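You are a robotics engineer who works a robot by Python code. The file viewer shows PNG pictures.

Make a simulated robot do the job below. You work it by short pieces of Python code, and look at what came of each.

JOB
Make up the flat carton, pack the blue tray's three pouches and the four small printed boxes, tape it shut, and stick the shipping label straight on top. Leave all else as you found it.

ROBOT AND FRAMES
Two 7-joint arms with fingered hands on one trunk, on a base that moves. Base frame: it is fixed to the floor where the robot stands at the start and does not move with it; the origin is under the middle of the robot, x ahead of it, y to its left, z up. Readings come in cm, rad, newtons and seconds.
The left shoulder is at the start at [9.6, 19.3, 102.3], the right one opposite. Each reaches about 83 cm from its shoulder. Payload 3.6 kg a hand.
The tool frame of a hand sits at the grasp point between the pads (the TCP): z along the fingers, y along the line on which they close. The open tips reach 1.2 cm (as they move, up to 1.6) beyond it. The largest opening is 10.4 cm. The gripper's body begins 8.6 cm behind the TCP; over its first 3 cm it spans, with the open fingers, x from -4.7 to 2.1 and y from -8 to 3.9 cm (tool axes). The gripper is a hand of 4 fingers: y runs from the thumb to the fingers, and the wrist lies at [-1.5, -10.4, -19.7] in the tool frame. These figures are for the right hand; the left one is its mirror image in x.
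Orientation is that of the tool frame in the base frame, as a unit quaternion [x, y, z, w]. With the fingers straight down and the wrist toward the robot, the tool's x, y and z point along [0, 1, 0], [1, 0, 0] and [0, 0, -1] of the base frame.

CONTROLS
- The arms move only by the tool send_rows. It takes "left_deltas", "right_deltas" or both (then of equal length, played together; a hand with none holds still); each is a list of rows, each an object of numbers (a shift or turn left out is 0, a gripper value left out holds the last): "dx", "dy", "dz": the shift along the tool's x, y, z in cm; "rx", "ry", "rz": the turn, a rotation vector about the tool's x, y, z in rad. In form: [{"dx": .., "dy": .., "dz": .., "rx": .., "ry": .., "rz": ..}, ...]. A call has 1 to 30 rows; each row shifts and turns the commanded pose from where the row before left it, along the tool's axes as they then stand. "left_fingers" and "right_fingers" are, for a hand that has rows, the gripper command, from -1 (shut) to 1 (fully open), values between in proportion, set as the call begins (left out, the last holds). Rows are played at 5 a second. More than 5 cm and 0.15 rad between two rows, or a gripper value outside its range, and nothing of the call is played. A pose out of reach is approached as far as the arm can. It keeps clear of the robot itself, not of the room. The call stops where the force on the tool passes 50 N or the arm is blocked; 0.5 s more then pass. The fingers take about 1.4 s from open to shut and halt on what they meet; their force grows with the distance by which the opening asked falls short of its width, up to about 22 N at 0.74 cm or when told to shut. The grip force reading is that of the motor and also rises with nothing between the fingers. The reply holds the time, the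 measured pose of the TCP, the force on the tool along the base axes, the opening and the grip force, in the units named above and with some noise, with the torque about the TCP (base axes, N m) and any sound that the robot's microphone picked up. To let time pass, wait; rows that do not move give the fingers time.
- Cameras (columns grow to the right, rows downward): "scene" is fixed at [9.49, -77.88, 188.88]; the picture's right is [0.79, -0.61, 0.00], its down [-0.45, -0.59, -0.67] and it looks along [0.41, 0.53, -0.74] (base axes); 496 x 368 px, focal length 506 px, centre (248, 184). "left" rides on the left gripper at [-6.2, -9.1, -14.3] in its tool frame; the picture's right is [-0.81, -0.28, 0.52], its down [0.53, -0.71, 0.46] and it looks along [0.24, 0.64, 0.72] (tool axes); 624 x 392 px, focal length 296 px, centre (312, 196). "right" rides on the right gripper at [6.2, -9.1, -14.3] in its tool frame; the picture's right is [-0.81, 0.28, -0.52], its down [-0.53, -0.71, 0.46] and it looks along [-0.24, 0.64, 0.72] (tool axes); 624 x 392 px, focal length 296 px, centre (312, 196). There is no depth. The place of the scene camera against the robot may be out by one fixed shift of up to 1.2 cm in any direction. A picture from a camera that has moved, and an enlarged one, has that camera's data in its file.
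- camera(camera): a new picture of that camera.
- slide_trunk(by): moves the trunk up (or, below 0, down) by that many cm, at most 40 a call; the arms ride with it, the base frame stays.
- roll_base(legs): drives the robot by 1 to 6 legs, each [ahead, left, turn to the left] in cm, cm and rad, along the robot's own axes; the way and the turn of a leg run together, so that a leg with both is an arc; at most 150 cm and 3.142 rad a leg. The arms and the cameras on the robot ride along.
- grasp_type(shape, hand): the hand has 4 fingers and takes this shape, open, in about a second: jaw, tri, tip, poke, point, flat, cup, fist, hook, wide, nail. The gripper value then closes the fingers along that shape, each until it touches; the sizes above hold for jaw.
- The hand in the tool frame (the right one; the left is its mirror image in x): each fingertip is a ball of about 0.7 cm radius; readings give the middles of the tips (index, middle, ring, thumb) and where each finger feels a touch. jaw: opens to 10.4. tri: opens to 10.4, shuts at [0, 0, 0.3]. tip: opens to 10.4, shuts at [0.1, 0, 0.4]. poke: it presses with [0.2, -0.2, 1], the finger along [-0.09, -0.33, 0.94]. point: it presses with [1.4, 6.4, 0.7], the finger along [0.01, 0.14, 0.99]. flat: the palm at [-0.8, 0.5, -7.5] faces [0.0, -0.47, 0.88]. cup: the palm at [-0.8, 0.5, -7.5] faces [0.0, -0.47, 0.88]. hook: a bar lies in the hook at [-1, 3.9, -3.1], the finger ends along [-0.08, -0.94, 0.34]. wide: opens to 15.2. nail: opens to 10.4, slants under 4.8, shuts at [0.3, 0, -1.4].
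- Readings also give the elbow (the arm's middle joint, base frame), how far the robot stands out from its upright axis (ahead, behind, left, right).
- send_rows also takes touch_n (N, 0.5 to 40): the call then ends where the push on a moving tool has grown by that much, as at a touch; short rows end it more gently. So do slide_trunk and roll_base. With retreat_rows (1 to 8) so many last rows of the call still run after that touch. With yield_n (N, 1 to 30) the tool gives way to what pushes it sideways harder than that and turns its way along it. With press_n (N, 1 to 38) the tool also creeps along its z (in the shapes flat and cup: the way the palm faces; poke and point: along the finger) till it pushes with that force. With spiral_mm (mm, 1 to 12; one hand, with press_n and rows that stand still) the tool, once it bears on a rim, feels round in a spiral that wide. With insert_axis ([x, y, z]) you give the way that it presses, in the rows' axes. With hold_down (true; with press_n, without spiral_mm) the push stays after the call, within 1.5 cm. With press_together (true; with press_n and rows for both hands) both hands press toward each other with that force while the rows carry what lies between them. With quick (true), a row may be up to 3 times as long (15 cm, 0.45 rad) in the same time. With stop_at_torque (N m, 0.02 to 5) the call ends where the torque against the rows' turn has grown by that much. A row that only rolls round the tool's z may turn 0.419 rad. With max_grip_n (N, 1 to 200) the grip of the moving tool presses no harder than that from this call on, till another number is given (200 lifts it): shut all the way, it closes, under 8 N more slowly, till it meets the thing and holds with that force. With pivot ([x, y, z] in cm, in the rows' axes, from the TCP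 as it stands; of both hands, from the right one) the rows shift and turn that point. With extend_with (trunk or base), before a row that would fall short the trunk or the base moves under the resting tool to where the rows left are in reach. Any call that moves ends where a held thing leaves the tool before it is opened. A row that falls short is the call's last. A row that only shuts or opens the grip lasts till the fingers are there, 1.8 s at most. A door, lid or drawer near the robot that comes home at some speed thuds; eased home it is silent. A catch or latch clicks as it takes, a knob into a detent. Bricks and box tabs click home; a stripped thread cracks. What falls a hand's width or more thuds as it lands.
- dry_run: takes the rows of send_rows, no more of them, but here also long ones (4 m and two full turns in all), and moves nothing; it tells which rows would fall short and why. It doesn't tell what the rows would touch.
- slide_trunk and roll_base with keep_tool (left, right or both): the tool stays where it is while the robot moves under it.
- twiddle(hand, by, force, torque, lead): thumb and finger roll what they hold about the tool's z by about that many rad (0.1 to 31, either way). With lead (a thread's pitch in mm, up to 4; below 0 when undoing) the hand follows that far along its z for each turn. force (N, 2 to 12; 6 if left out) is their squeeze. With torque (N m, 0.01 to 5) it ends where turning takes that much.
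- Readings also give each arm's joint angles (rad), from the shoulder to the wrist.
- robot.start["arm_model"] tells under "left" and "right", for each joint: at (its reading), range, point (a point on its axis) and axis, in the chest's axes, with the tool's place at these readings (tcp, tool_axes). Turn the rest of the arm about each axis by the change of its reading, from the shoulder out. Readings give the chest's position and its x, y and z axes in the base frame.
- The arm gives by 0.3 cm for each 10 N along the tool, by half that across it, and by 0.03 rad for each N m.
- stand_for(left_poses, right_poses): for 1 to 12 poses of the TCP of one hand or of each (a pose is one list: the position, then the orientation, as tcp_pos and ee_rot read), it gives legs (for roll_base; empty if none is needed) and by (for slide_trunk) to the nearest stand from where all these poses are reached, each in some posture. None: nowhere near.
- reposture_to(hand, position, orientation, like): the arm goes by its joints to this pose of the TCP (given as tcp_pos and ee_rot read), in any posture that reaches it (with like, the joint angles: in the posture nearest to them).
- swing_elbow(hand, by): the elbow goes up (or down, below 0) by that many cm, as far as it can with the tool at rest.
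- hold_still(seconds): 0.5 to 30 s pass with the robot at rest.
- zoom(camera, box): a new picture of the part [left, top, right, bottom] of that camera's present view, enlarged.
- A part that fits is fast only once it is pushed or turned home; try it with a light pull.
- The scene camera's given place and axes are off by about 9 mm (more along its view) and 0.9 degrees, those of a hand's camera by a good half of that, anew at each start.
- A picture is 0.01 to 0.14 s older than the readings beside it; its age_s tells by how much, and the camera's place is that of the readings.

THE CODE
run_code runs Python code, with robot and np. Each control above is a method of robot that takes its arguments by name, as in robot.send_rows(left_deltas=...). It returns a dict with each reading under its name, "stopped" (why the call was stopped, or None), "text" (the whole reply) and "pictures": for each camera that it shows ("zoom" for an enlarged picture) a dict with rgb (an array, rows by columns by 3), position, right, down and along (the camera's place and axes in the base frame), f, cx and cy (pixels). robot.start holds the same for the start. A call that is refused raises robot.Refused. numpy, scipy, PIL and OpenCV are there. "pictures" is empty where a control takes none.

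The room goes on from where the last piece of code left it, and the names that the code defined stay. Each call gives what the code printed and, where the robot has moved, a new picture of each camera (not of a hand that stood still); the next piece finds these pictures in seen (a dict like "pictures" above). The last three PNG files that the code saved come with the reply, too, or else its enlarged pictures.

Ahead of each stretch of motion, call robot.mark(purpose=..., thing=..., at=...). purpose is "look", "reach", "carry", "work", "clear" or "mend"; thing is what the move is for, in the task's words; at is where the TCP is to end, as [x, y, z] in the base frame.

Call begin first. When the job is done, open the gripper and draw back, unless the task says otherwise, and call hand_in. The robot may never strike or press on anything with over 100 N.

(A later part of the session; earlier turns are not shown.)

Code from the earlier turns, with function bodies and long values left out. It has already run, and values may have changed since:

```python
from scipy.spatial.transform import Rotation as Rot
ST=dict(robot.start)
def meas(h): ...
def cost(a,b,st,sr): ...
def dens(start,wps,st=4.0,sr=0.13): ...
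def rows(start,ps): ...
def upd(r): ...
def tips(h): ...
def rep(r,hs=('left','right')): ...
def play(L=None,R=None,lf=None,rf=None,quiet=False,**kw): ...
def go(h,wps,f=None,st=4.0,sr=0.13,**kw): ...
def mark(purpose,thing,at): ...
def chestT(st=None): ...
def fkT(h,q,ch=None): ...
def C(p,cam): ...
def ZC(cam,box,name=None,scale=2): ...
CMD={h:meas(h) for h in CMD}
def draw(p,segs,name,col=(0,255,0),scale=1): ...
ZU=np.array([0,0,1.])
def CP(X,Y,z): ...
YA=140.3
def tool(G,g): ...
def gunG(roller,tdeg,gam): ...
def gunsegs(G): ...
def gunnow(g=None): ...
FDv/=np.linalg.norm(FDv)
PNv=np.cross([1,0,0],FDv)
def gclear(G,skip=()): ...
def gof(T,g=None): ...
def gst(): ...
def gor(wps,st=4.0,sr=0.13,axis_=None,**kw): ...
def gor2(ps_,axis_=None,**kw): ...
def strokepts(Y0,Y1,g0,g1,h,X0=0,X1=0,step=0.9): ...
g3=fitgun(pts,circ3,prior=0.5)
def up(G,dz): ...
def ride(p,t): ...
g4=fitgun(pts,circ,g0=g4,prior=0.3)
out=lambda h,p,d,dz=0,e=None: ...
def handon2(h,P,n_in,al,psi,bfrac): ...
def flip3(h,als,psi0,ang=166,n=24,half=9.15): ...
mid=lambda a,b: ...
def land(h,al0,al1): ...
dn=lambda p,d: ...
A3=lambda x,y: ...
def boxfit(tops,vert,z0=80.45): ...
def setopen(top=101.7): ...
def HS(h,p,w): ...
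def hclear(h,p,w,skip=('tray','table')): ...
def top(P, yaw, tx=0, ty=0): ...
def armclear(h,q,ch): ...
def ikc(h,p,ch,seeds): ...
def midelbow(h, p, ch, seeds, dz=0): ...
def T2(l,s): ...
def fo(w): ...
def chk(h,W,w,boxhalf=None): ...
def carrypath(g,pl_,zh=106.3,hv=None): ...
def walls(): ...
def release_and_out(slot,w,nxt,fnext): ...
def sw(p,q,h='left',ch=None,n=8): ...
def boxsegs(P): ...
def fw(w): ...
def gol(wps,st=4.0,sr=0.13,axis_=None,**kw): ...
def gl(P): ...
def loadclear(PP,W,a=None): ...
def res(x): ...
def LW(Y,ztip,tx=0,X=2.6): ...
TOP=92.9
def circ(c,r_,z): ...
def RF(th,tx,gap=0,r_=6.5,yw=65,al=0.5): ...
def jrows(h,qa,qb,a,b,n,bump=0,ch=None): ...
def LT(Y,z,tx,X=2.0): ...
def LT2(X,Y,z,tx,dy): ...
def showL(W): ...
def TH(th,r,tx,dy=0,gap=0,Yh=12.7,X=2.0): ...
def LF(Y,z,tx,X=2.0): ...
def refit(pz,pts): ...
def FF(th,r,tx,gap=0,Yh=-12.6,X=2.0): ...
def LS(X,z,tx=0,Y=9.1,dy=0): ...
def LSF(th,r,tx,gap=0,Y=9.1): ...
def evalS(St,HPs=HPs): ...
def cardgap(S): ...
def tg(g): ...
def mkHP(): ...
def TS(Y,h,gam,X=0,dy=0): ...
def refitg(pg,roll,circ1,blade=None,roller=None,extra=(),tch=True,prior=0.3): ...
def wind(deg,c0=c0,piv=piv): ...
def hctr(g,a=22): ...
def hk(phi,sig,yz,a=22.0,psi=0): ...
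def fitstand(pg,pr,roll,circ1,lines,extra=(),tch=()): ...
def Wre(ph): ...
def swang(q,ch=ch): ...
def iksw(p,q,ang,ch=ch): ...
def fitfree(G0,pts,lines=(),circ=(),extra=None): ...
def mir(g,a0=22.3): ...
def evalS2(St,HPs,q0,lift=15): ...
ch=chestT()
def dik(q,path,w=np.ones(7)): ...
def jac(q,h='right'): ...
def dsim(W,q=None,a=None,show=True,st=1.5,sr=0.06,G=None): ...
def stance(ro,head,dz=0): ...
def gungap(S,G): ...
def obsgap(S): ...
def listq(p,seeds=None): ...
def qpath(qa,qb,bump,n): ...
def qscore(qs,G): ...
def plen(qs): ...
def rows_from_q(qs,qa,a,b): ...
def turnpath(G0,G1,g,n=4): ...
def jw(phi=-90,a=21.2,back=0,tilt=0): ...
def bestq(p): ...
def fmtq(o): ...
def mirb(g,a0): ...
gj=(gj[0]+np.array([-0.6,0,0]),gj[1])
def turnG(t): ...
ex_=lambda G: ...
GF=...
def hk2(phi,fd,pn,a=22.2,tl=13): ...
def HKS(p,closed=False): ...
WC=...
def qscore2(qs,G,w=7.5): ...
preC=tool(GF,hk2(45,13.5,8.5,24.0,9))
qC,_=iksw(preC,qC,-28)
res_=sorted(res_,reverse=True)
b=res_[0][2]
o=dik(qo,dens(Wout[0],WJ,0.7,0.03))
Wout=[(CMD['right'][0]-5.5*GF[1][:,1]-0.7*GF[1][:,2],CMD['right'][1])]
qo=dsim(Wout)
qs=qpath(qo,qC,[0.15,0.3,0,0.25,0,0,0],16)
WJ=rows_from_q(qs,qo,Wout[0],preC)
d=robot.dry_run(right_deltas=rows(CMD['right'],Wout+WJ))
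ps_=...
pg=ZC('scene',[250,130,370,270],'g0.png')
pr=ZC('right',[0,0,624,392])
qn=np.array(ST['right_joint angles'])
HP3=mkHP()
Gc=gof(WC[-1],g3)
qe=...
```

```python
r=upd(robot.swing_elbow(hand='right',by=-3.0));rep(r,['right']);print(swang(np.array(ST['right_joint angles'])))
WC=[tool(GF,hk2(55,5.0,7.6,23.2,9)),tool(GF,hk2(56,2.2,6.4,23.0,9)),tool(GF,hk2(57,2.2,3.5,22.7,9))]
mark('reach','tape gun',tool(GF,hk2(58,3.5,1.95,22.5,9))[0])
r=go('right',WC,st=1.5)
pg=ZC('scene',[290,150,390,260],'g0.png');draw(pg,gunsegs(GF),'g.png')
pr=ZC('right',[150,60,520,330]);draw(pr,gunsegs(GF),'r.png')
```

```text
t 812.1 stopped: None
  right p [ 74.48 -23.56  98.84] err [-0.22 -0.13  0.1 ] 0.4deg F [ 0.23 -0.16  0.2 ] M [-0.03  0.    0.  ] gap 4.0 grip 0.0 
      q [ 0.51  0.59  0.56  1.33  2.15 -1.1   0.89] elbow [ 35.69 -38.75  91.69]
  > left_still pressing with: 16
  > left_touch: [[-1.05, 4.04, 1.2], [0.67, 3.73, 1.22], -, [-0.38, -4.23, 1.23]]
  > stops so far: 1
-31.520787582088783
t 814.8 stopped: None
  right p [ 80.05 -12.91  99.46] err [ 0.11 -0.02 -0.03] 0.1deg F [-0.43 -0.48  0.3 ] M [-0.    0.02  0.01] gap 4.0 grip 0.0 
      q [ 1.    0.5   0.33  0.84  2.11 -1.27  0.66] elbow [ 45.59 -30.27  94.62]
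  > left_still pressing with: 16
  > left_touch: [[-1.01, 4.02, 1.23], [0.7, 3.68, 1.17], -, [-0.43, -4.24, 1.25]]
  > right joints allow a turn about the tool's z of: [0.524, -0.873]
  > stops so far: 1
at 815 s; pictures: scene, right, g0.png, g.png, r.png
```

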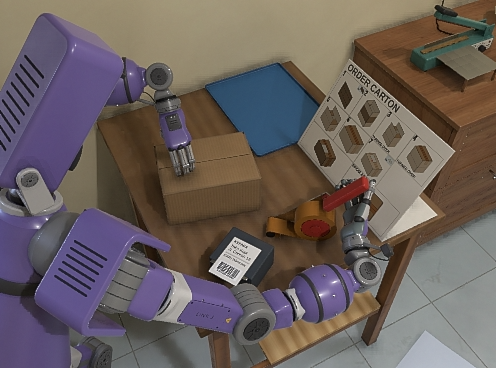

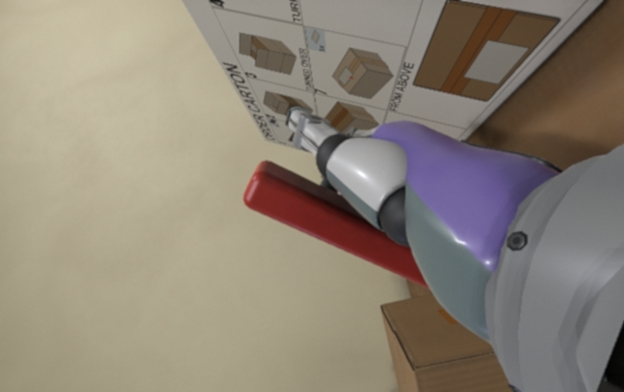

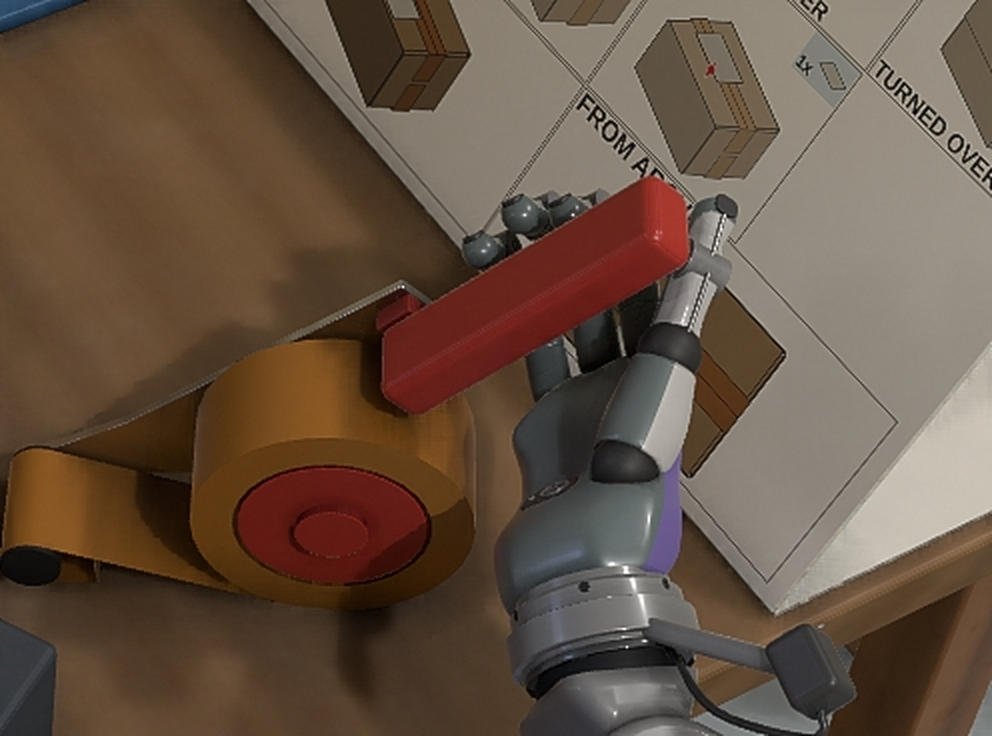

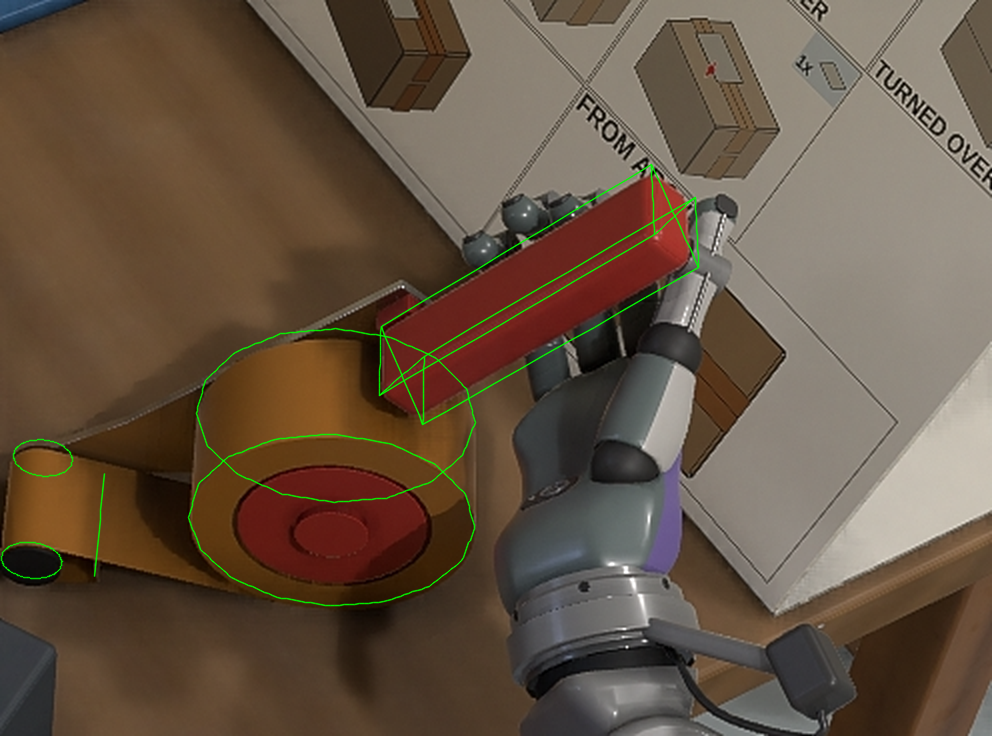

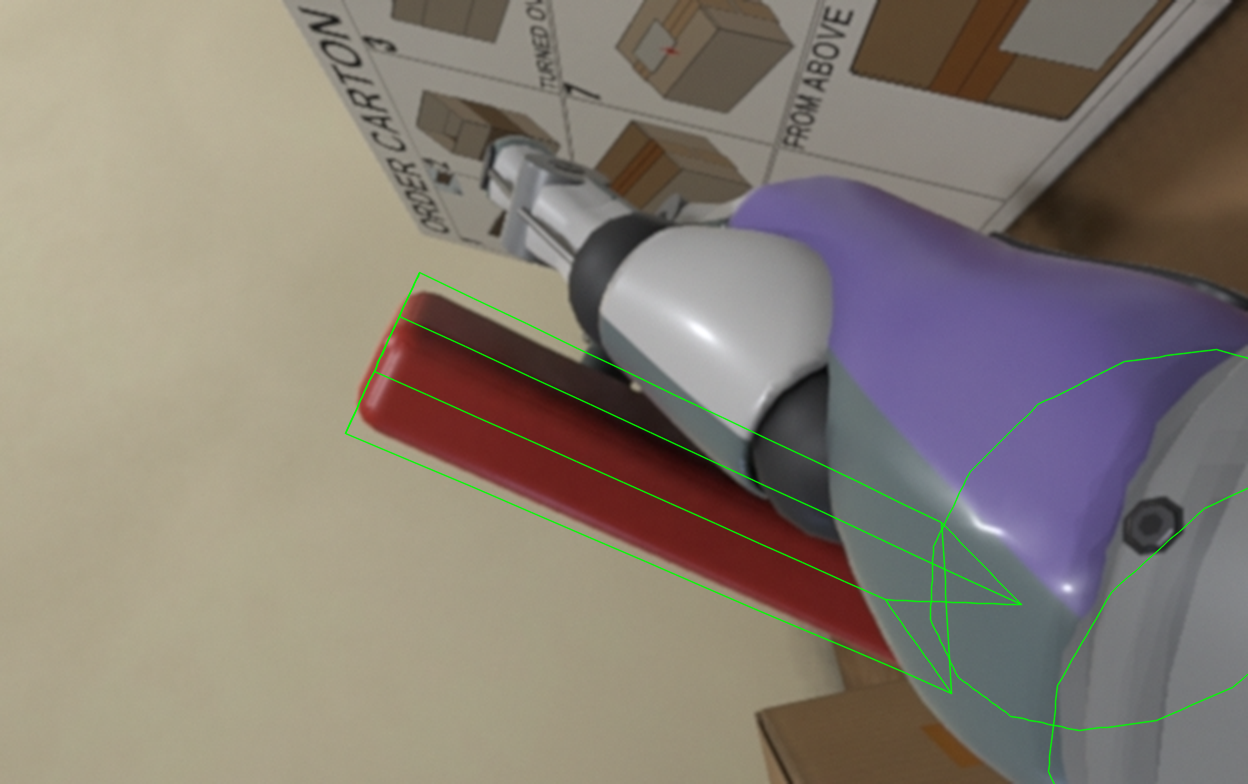

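```python
import inspect
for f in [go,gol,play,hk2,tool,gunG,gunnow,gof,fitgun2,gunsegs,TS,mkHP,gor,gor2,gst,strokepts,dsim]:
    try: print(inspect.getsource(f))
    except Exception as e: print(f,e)
print(GF); print(g3); print(meas('right')); print(CMD['right'])
```

```text
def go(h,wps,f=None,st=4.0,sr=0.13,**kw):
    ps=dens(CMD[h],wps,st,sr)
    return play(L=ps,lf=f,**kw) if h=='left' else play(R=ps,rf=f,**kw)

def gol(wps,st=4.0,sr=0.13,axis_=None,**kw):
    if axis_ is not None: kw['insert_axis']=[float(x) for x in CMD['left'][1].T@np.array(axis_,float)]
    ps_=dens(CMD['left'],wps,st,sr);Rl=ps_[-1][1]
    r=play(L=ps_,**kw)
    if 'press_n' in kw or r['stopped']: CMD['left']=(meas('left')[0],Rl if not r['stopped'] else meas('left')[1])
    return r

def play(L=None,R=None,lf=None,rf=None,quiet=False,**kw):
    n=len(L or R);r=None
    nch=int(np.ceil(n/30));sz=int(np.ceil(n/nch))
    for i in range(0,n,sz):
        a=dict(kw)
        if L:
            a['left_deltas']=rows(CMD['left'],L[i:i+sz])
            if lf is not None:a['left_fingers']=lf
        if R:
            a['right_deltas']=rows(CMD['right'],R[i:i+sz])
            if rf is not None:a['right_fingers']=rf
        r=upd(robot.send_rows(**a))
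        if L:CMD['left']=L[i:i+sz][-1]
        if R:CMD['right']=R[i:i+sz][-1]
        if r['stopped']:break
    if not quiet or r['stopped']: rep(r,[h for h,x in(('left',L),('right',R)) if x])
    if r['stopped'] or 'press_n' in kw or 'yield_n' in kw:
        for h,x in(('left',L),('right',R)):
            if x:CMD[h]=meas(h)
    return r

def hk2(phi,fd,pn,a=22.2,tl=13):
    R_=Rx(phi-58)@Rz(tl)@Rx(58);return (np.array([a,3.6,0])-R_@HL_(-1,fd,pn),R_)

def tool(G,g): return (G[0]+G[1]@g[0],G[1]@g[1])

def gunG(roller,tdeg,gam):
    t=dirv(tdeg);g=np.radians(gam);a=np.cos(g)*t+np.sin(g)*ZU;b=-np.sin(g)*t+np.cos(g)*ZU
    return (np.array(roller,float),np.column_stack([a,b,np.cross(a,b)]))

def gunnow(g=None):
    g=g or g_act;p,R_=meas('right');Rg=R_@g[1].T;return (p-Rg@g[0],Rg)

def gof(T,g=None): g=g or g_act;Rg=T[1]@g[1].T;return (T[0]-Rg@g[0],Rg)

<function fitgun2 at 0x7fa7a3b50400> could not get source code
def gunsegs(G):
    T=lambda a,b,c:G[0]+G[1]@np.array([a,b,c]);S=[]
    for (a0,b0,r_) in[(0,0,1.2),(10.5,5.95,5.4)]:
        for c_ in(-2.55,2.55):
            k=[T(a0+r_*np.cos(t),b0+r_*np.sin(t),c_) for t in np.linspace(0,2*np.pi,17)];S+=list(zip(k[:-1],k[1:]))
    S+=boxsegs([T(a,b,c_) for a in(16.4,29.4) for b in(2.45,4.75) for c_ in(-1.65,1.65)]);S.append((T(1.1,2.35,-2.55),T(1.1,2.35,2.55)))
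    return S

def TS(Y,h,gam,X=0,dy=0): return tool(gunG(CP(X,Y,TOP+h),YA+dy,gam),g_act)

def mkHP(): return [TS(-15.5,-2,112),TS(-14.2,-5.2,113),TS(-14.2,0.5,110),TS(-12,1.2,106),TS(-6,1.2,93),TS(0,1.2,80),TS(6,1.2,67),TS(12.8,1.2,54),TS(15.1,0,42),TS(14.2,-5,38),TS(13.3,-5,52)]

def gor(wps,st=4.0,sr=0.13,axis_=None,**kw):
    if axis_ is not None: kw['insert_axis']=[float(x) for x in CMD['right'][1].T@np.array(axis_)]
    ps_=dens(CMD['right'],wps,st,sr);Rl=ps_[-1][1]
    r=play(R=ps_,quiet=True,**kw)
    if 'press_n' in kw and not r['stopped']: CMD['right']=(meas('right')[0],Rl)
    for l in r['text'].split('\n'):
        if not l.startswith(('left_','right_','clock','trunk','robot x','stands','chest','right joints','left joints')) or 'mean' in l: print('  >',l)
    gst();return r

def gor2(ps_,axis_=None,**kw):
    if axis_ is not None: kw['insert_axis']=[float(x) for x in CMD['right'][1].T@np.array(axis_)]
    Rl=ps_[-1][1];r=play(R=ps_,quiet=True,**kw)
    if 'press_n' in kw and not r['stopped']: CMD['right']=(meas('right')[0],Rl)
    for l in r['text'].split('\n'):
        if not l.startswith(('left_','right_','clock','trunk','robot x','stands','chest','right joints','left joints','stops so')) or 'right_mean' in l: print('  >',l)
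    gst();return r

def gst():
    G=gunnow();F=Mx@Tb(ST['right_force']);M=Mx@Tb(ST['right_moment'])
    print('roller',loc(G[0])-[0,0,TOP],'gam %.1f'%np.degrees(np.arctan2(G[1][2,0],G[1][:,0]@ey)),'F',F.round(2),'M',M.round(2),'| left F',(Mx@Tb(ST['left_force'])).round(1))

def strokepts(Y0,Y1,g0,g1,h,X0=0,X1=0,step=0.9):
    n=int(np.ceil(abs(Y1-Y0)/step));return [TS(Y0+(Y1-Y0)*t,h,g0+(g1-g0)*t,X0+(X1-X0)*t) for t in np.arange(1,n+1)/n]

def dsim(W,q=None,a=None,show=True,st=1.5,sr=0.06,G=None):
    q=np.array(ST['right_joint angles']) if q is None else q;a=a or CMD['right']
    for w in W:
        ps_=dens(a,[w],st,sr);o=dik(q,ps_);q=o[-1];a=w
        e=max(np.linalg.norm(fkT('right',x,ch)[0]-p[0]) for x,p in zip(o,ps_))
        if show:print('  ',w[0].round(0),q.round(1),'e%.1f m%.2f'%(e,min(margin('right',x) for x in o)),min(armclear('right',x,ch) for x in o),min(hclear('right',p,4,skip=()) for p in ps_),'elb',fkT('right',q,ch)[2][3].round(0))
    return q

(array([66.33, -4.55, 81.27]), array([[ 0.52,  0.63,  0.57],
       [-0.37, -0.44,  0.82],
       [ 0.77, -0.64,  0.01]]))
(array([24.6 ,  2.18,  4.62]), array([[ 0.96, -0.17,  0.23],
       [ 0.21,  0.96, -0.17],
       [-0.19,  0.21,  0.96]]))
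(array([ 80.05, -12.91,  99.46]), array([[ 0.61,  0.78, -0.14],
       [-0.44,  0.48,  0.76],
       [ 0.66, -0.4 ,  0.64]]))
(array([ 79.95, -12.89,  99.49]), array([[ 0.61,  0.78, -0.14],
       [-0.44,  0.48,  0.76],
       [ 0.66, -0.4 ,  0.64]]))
at 815 s; pictures: none, as the robot has not moved
```

```python
ch=chestT()
W1=tool(GF,hk2(58,2.3,2.1,22.5,9));W2=tool(GF,hk2(58,3.5,1.95,22.5,9))
for p in dens(CMD['right'],[W1,W2],0.6,0.05): print(p[0].round(1),gungap(HKS(p),GF))
q=dsim([W1,W2])
# tool in gun frame
g2_=hk2(58,3.5,1.95,22.5,9);print(g2_); print(g3)
print(np.degrees(Rot.from_matrix(g2_[1].T@g3[1]).as_rotvec()))
p=ZC('scene',[235,95,365,215],'a.png');draw(p,gunsegs(GF),'a.png')
p=C(robot.camera(camera='right')['pictures']['right'],'right') if False else None
```

```text
[ 79.6 -12.7  99.8] (0.4, 1, 11)
[ 79.3 -12.5 100.1] (0.4, 1, 11)
[ 79.  -12.3 100.4] (0.4, 1, 11)
[ 78.8 -12.6 100.5] (0.4, 0, 17)
[ 78.5 -12.9 100.5] (0.2, 0, 4)
[ 78.2 -13.2 100.6] (-0.1, 0, 4)
   [ 79. -12. 100.] [ 1.   0.5  0.3  0.9  2.1 -1.2  0.7] e0.0 m0.74 (6.4, 'printer') (8.6, 'table', 17) elb [ 44. -30.  94.]
   [ 78. -13. 101.] [ 0.9  0.5  0.4  1.   2.1 -1.2  0.7] e0.0 m0.73 (6.9, 'printer') (9.3, 'table', 17) elb [ 43. -31.  94.]
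(array([24.26, -1.1 , -0.07]), array([[ 0.99, -0.08,  0.13],
       [ 0.16,  0.52, -0.84],
       [ 0.  ,  0.85,  0.53]]))
(array([24.6 ,  2.18,  4.62]), array([[ 0.96, -0.17,  0.23],
       [ 0.21,  0.96, -0.17],
       [-0.19,  0.21,  0.96]]))
[-45.7   11.42  -3.56]
at 815 s; pictures: a.png
```

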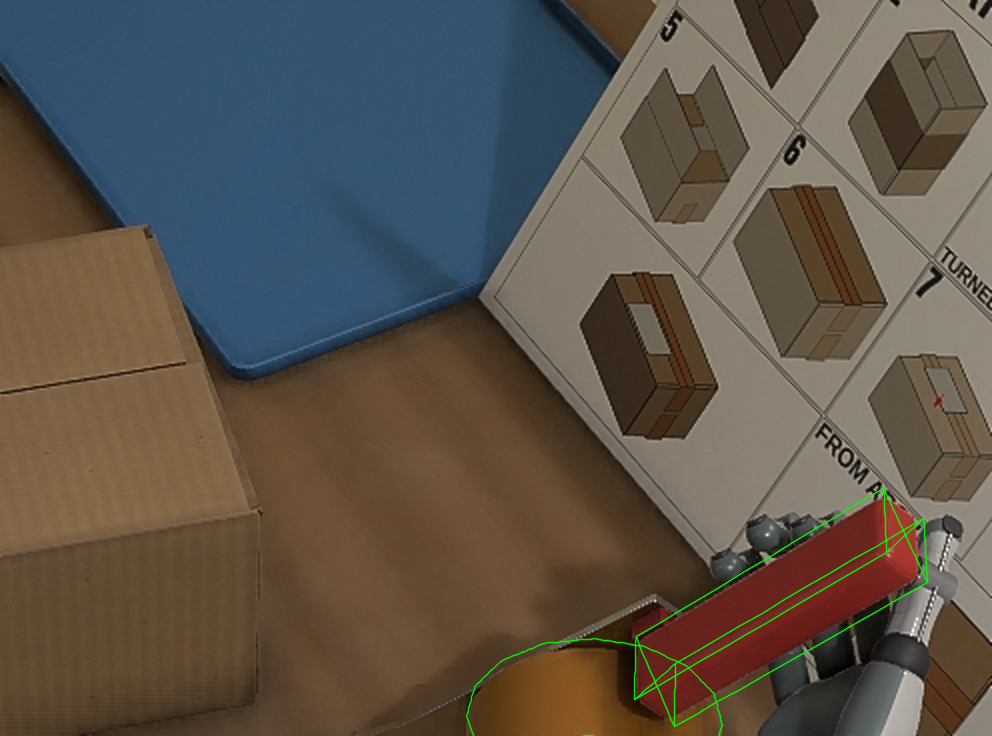

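```python
mark('reach','tape gun',W2[0])
W2=tool(GF,hk2(58,3.3,2.0,22.5,9))
r=go('right',[W1,W2],st=0.7,sr=0.05)
print(ST.get('right_touch'))
p=ZC('scene',[235,135,365,245],'a.png');draw(p,gunsegs(GF),'a.png')
```

```text
t 816.3 stopped: None
  right p [ 78.47 -12.97 100.47] err [ 0.1   0.11 -0.06] 0.1deg F [-0.16 -0.23  0.  ] M [-0.02 -0.    0.01] gap 4.0 grip 0.2 
      q [ 0.92  0.49  0.36  0.99  2.12 -1.24  0.73] elbow [ 43.55 -30.97  93.36]
  > left_still pressing with: 16
  > left_touch: [[-1.04, 4.02, 1.06], [0.75, 3.5, 1.16], -, [-0.35, -4.24, 1.11]]
  > right_touch: [[0.94, 3.05, -2.22], -, -, -]
  > right joints allow a turn about the tool's z of: [0.698, -1.047]
  > stops so far: 1
[[0.94, 3.05, -2.22], None, None, None]
at 816 s; pictures: scene, right, a.png
```

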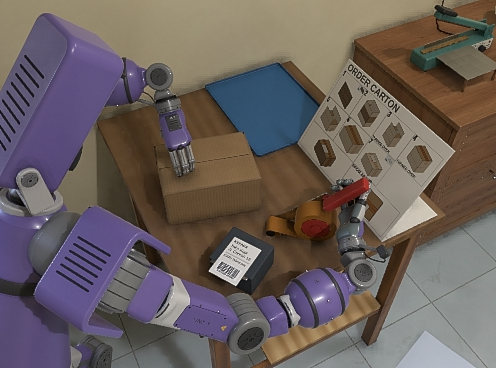

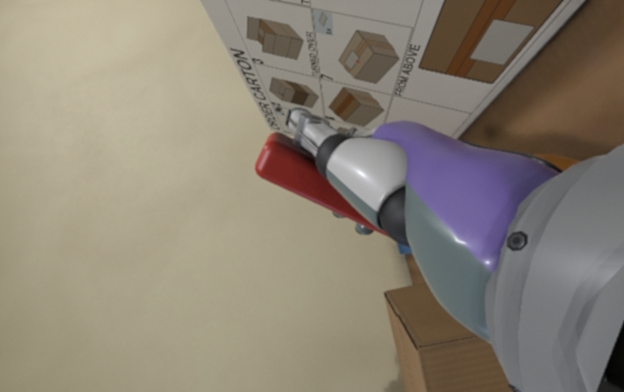

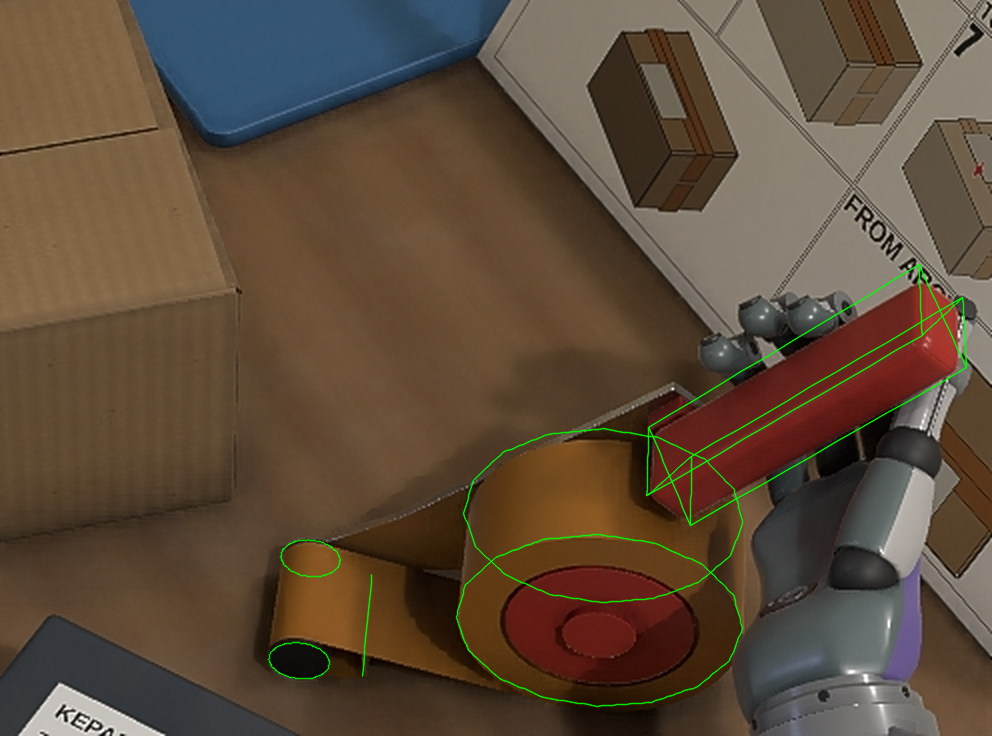

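```python
T_=tips('right');print(((T_-GF[0])@GF[1]).round(2))
p_,R_=meas('right');print((((R_@np.array([0.94,3.05,-2.22])+p_)-GF[0])@GF[1]).round(2))
S=HKS(meas('right'));Pg=(S[:,:3]-GF[0])@GF[1]
for i,(a,r_) in enumerate(zip(Pg,S[:,3])): print(i,a.round(1),r_)
print(FDv,PNv)
p=ZC('right',[230,80,450,280],'b.png');draw(p,gunsegs(GF),'b.png')
```

```text
[[24.53  2.3   2.12]
 [22.81  1.61  2.9 ]
 [20.92  1.45  2.12]
 [28.19  5.68  2.12]]
[24.6   2.61  1.67]
0 [23.8  6.9 -0.7] 1.0
1 [23.8  6.6  1.3] 0.9
2 [23.9  6.1  3.2] 0.95
3 [24.3  3.8  3.6] 0.85
4 [24.5  2.3  2.3] 0.75
5 [22.   6.5 -0.4] 1.0
6 [22.1  6.   1.7] 0.9
7 [22.2  5.5  3.8] 0.95
8 [22.5  3.2  4.2] 0.85
9 [22.8  1.7  2.9] 0.75
10 [20.3  6.3 -0.8] 1.0
11 [20.3  5.9  1.2] 0.9
12 [20.4  5.4  3.1] 0.95
13 [20.8  3.1  3.5] 0.85
14 [21.   1.6  2.2] 0.75
15 [24.7  5.5 -6.6] 1.9
16 [26.1  6.1 -3.3] 1.3
17 [27.4  6.  -0.7] 1.0
18 [28.2  5.8  2.1] 0.8
19 [23.7  7.4 -1.9] 1.6
20 [23.7  7.2 -4.4] 1.6
21 [23.8  7.  -6.9] 1.6
22 [23.8  6.8 -9.4] 1.6
23 [21.8  7.1 -1.9] 1.6
24 [21.9  6.9 -4.4] 1.6
25 [21.9  6.7 -6.9] 1.6
26 [21.9  6.5 -9.4] 1.6
27 [20.   6.8 -1.9] 1.6
28 [20.   6.6 -4.4] 1.6
29 [20.   6.4 -6.9] 1.6
30 [20.   6.2 -9.4] 1.6
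31 [ 21.4   7.3 -12.3] 3.9
32 [ 21.    9.8 -19. ] 5.2
33 [ 29.2   7.2 -15. ] 2.3
34 [ 26.4   7.4 -13.9] 1.2
[0.   0.88 0.47] [ 0.   -0.47  0.88]
at 816 s; pictures: b.png
```

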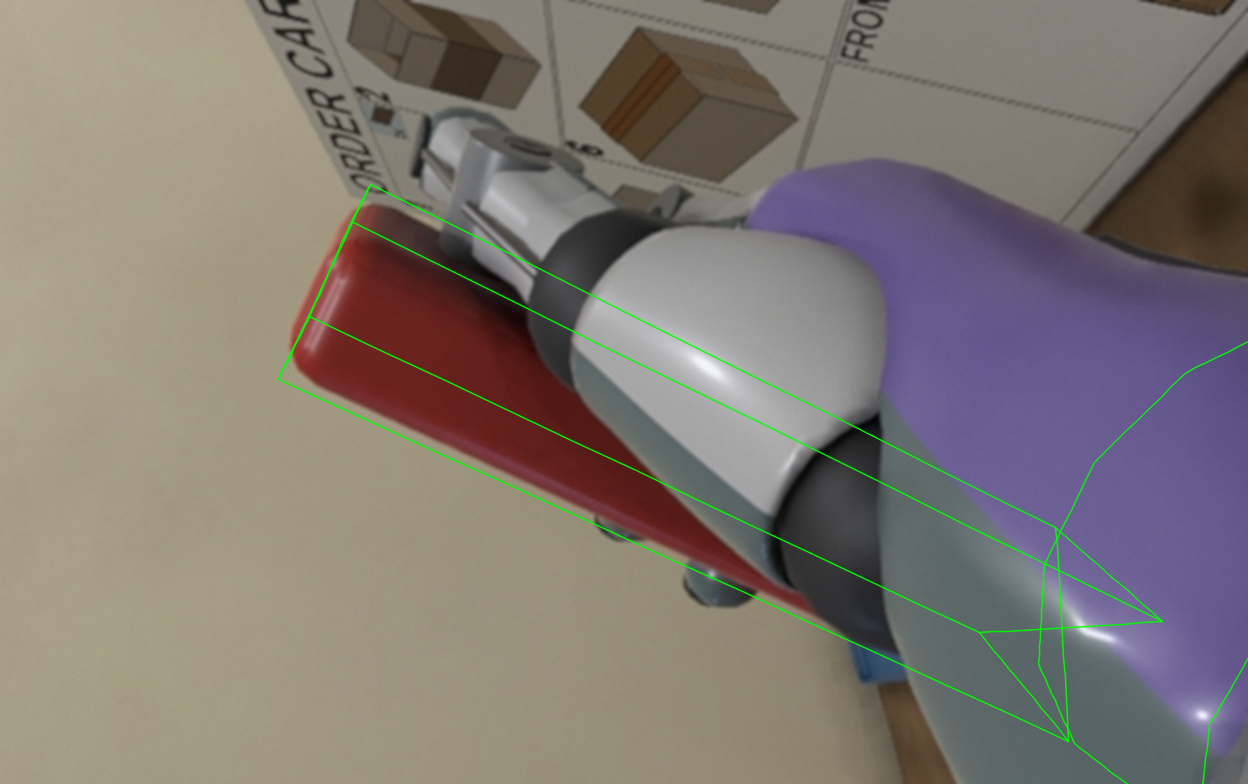

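```python
W3=tool(GF,hk2(58,3.4,1.45,22.6,9));print(gungap(HKS(W3),GF),W3[0]-CMD['right'][0])
r=go('right',[W3],st=0.4)
print(((tips('right')-GF[0])@GF[1]).round(2))
p=ZC('scene',[235,135,365,245],'a.png');draw(p,gunsegs(GF),'a.png')
```

```text
(-0.3, 0, 17) [-0.28  0.12  0.49]
t 817.2 stopped: None
  right p [ 78.13 -12.99 101.08] err [ 0.04 -0.02  0.06] 0.2deg F [-0.23  0.16 -1.3 ] M [ 0.03  0.02 -0.02] gap 4.0 grip 0.1 
      q [ 0.9   0.49  0.36  1.03  2.12 -1.22  0.75] elbow [ 43.25 -31.15  93.26]
  > left_still pressing with: 16
  > left_touch: [[-1.0, 3.96, 1.25], [0.7, 3.58, 1.21], -, [-0.39, -4.16, 1.09]]
  > right_touch: [-, -, -, [4.02, 2.34, -4.72]]
  > right joints allow a turn about the tool's z of: [0.873, -1.222]
  > stops so far: 1
[[24.82  1.7   1.91]
 [23.11  1.01  2.7 ]
 [21.22  0.85  1.92]
 [28.34  5.17  1.99]]
at 817 s; pictures: scene, right, a.png
```

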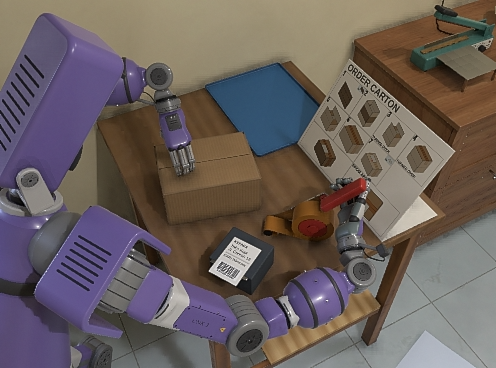

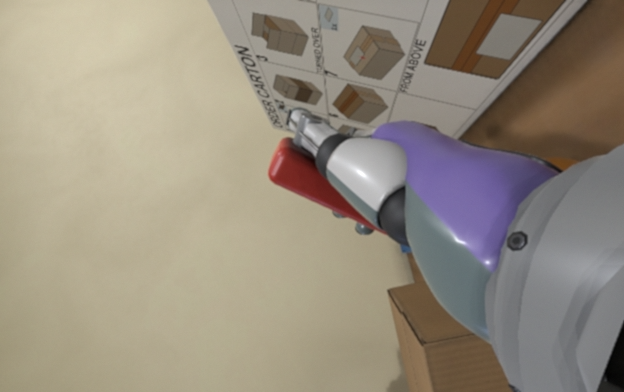

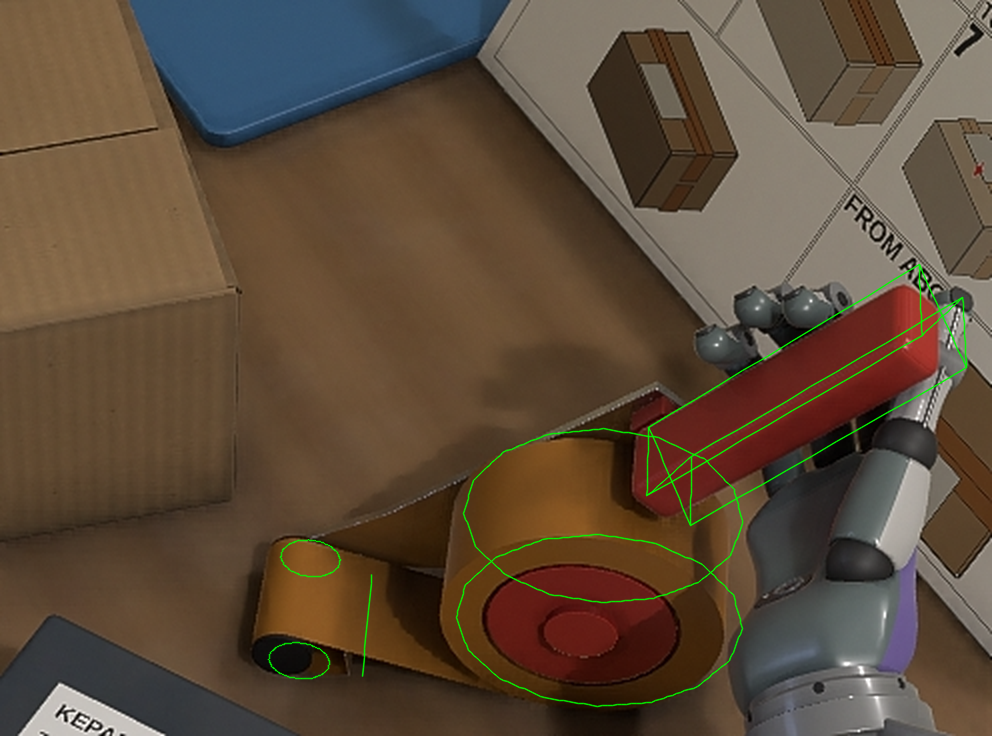

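```python
p0,R0=CMD['right']
mark('carry','tape gun',p0+[0,0,6])
zs=np.cumsum([0,0,0.2,0.7,1.0,1.2,1.2,1.1,0.6,0,0])
r=play(R=[(p0+[0,0,z],R0) for z in zs],rf=-1)
print(ST['right_fingertips'])
G=gunnow(g3);print(G[0])
p=ZC('scene',[225,115,385,255],'a.png');draw(p,gunsegs(G),'a.png')
```

```text
t 819.9 stopped: None
  right p [ 77.94 -12.93 106.92] err [-0.15  0.04 -0.1 ] 0.3deg F [ 0.76 -0.28  0.  ] M [ 0.   -0.01 -0.02] gap 1.21 grip 21.6 
      q [ 0.89  0.53  0.35  1.22  2.09 -1.13  0.93] elbow [ 43.26 -32.49  93.66]
  > left_mean force: [-0.08, 0.9, 15.98]
  > left_still pressing with: 16
  > left_touch: [[-1.08, 3.82, 1.21], [0.59, 3.62, 1.14], -, [-0.35, -4.16, 1.18]]
  > right_mean force: [0.43, -0.2, -0.5]
  > right_touch: [-, -, [-3.32, 2.31, -7.12], -]
  > right joints allow a turn about the tool's z of: [1.047, -1.571]
  > stops so far: 1
[[0.71, 0.91, -3.77], [-1.01, 0.29, -4.7], [-2.75, 0.4, -3.8], [3.9, 5.31, -4.36]]
[66.25 -9.54 84.94]
at 820 s; pictures: scene, right, a.png
```

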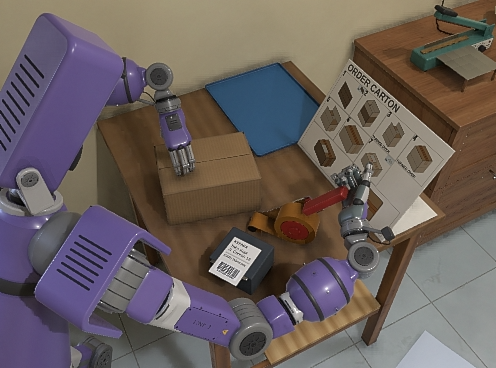

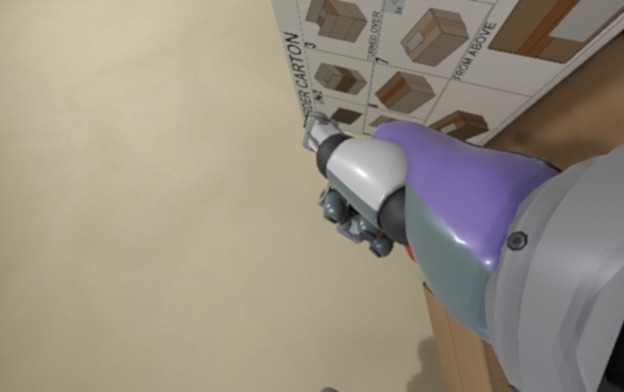

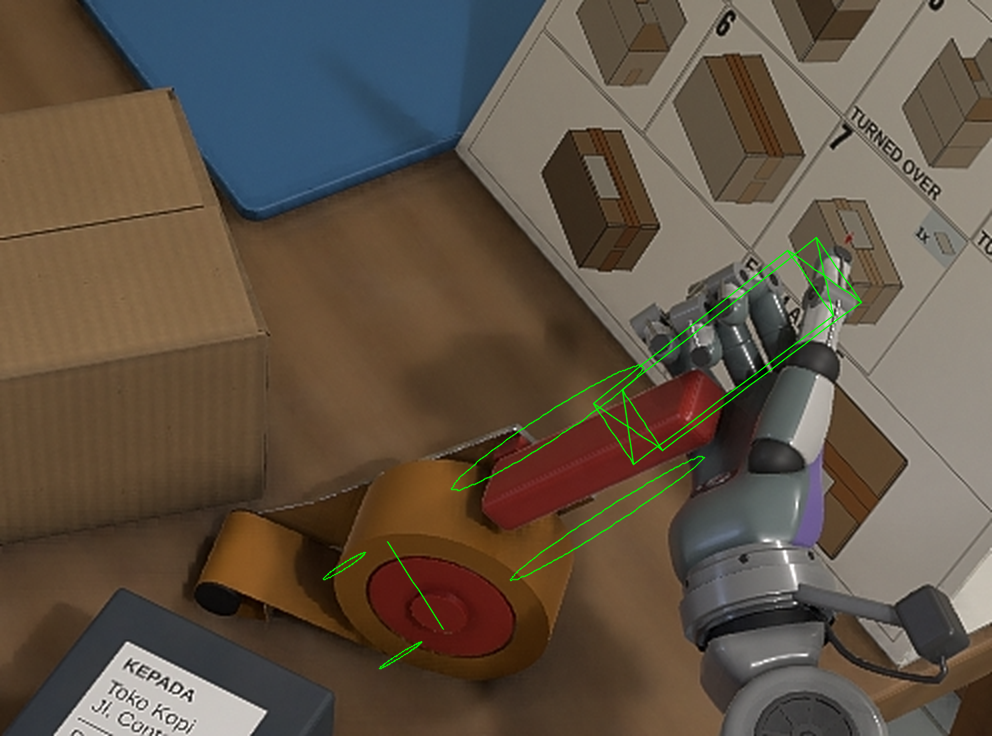

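```python
print('g4',g4);print('gj',gj)
pA=ZC('scene',[240,170,360,260],'a.png')
pB=ZC('right',[300,150,520,330],'b.png')
print(pA['rgb'].shape,pB['rgb'].shape)
```

```text
(pts, circ=(), lines=(), g0=None, prior=0.0, tch=())
g4 (array([24.8 ,  3.79,  5.13]), array([[ 0.96, -0.15,  0.22],
       [ 0.13,  0.99,  0.09],
       [-0.23, -0.06,  0.97]]))
gj (array([22.2,  3.4,  0. ]), array([[-1., -0.,  0.],
       [ 0.,  0.,  1.],
       [-0.,  1., -0.]]))
(736, 992, 3) (784, 1248, 3)
at 820 s; pictures: a.png, b.png
```

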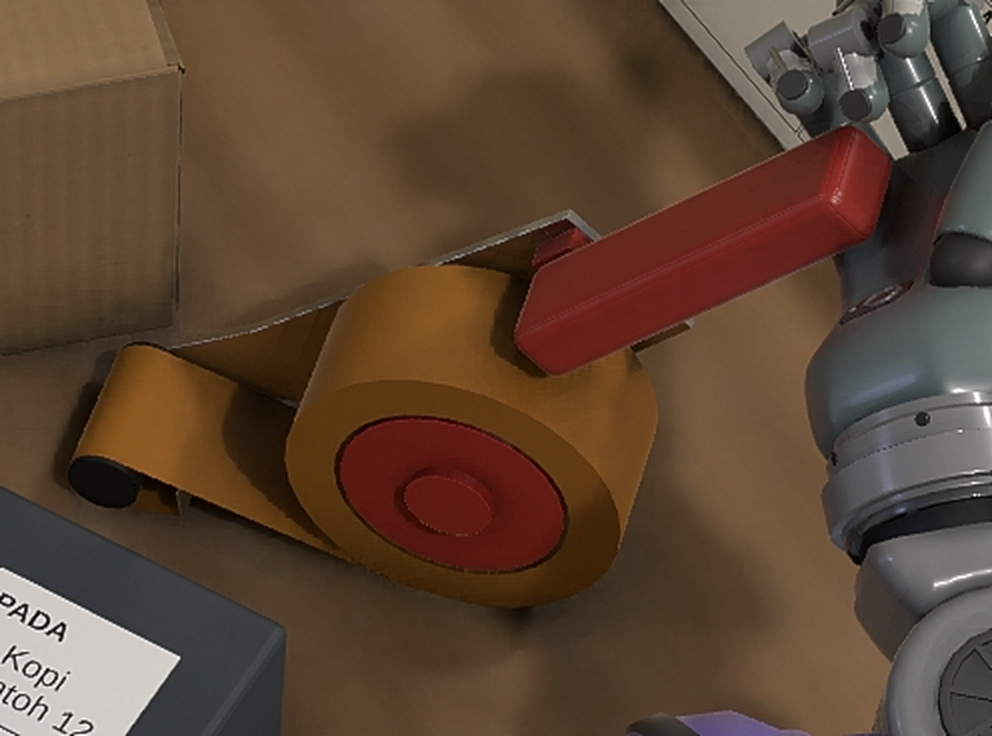

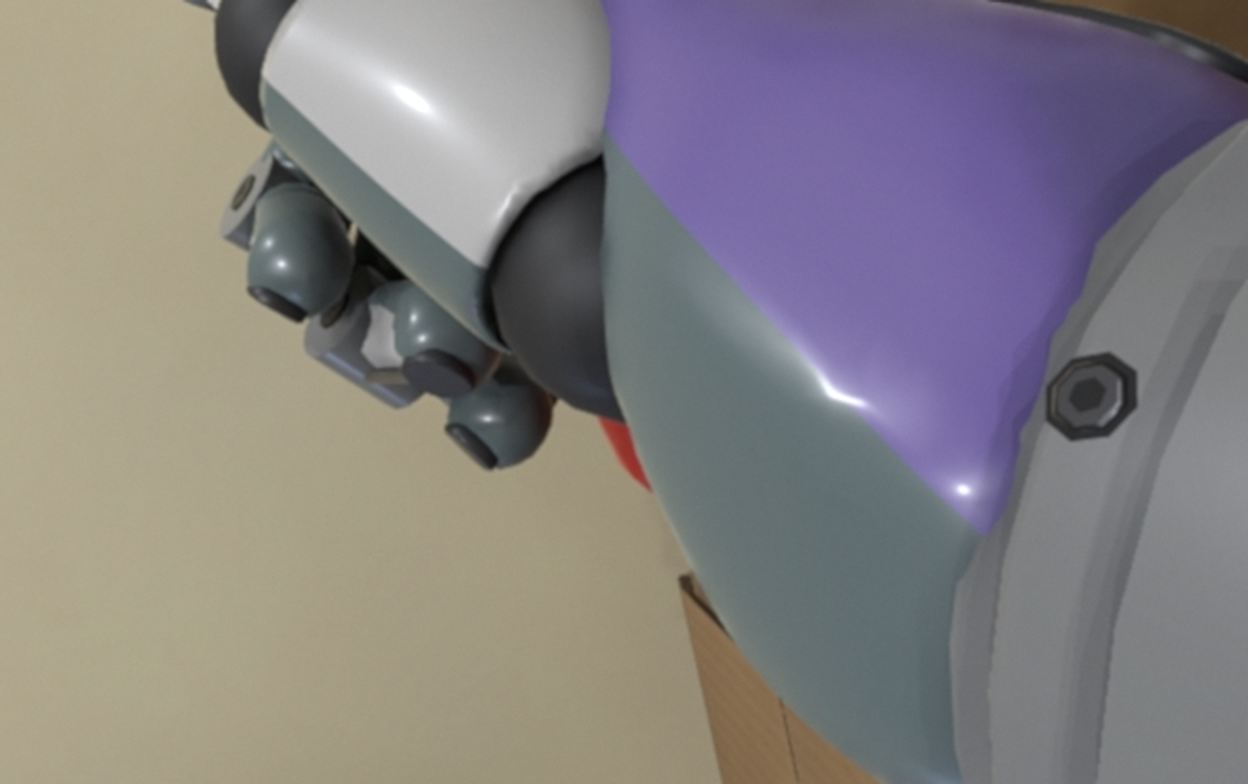

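```python
circ=[(pA,[(287,445),(330,392),(400,380),(500,400),(580,460),(618,530),(600,583),(520,607),(430,592),(298,500)],(10.5,5.95,-2.55,5.4)),
(pA,[(380,277),(440,265),(656,405),(640,362)],(10.5,5.95,2.55,5.4)),(pA,[(69,475),(100,457),(138,485),(110,507)],(0,0,-2.55,1.2)),(pA,[(130,345),(150,345)],(0,0,2.55,1.2))]
lines=[(pA,[(545,266),(840,127)],((17,2.65,1.45),(29,2.65,1.45))),(pA,[(560,373),(860,243)],((17,4.55,-1.45),(29,4.55,-1.45)))]
pts=[(pA,np.array([103,481]),(0,0,-2.55)),(pA,np.array([452,493]),(10.5,5.95,-2.55)),(pA,np.array([836,200]),(29.0,2.7,-1.4))]
def lowz(G):
    o=[]
    for (a0,b0,r_) in[(0,0,1.2),(10.5,5.95,5.4)]:
        o.append(min((G[0]+G[1]@np.array([a0+r_*np.cos(t),b0+r_*np.sin(t),c_]))[2] for t in np.linspace(0,2*np.pi,181) for c_ in(-2.55,2.55))-80.05)
    return np.array(o)
for ex_ in (None,lambda G:lowz(G)*2):
    G=fitfree((GF[0]+np.array([-3.2,2.3,0]),GF[1]),pts,lines,circ,ex_)
    print(G[0],G[1].round(2).tolist(),'low',lowz(G),'tilt',np.degrees(np.arcsin(G[1][2,2])))
    p_,R_=meas('right');tc=R_@np.array([-3.32,2.31,-7.12])+p_;print('touch in gun',(tc-G[0])@G[1])
GT=G
draw(pA,gunsegs(G),'a.png');draw(pB,gunsegs(G),'b.png')
```

```text
res [ 0.06  0.07 -0.07  0.07 -0.17 -0.06  0.22  0.11  0.25  0.06  0.05  0.04  0.1   0.07  0.21  0.02  0.18  0.03  0.14  0.03  0.18  0.21  0.02  0.11  0.03  0.07  0.    0.    0.05  0.02]
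[63.57 -0.62 80.2 ] [[0.46, 0.51, 0.73], [-0.47, -0.56, 0.68], [0.76, -0.65, -0.02]] low [-1.11 -1.23] tilt -1.199606121708563
touch in gun [28.43  3.79  0.49]
res [ 0.01  0.07 -0.07  0.1  -0.21 -0.06  0.18  0.06  0.26  0.06  0.1   0.06  0.08  0.03  0.18  0.07  0.09  0.07  0.14  0.06  0.24  0.27  0.12  0.19  0.02  0.08  0.04  0.01  0.02  0.04  0.01 -0.03]
[63.16 -1.31 81.28] [[0.44, 0.51, 0.74], [-0.47, -0.57, 0.68], [0.76, -0.65, -0.01]] low [ 0.   -0.02] tilt -0.564485798054963
touch in gun [27.42  4.57  1.65]
at 820 s; pictures: a.png, b.png
```

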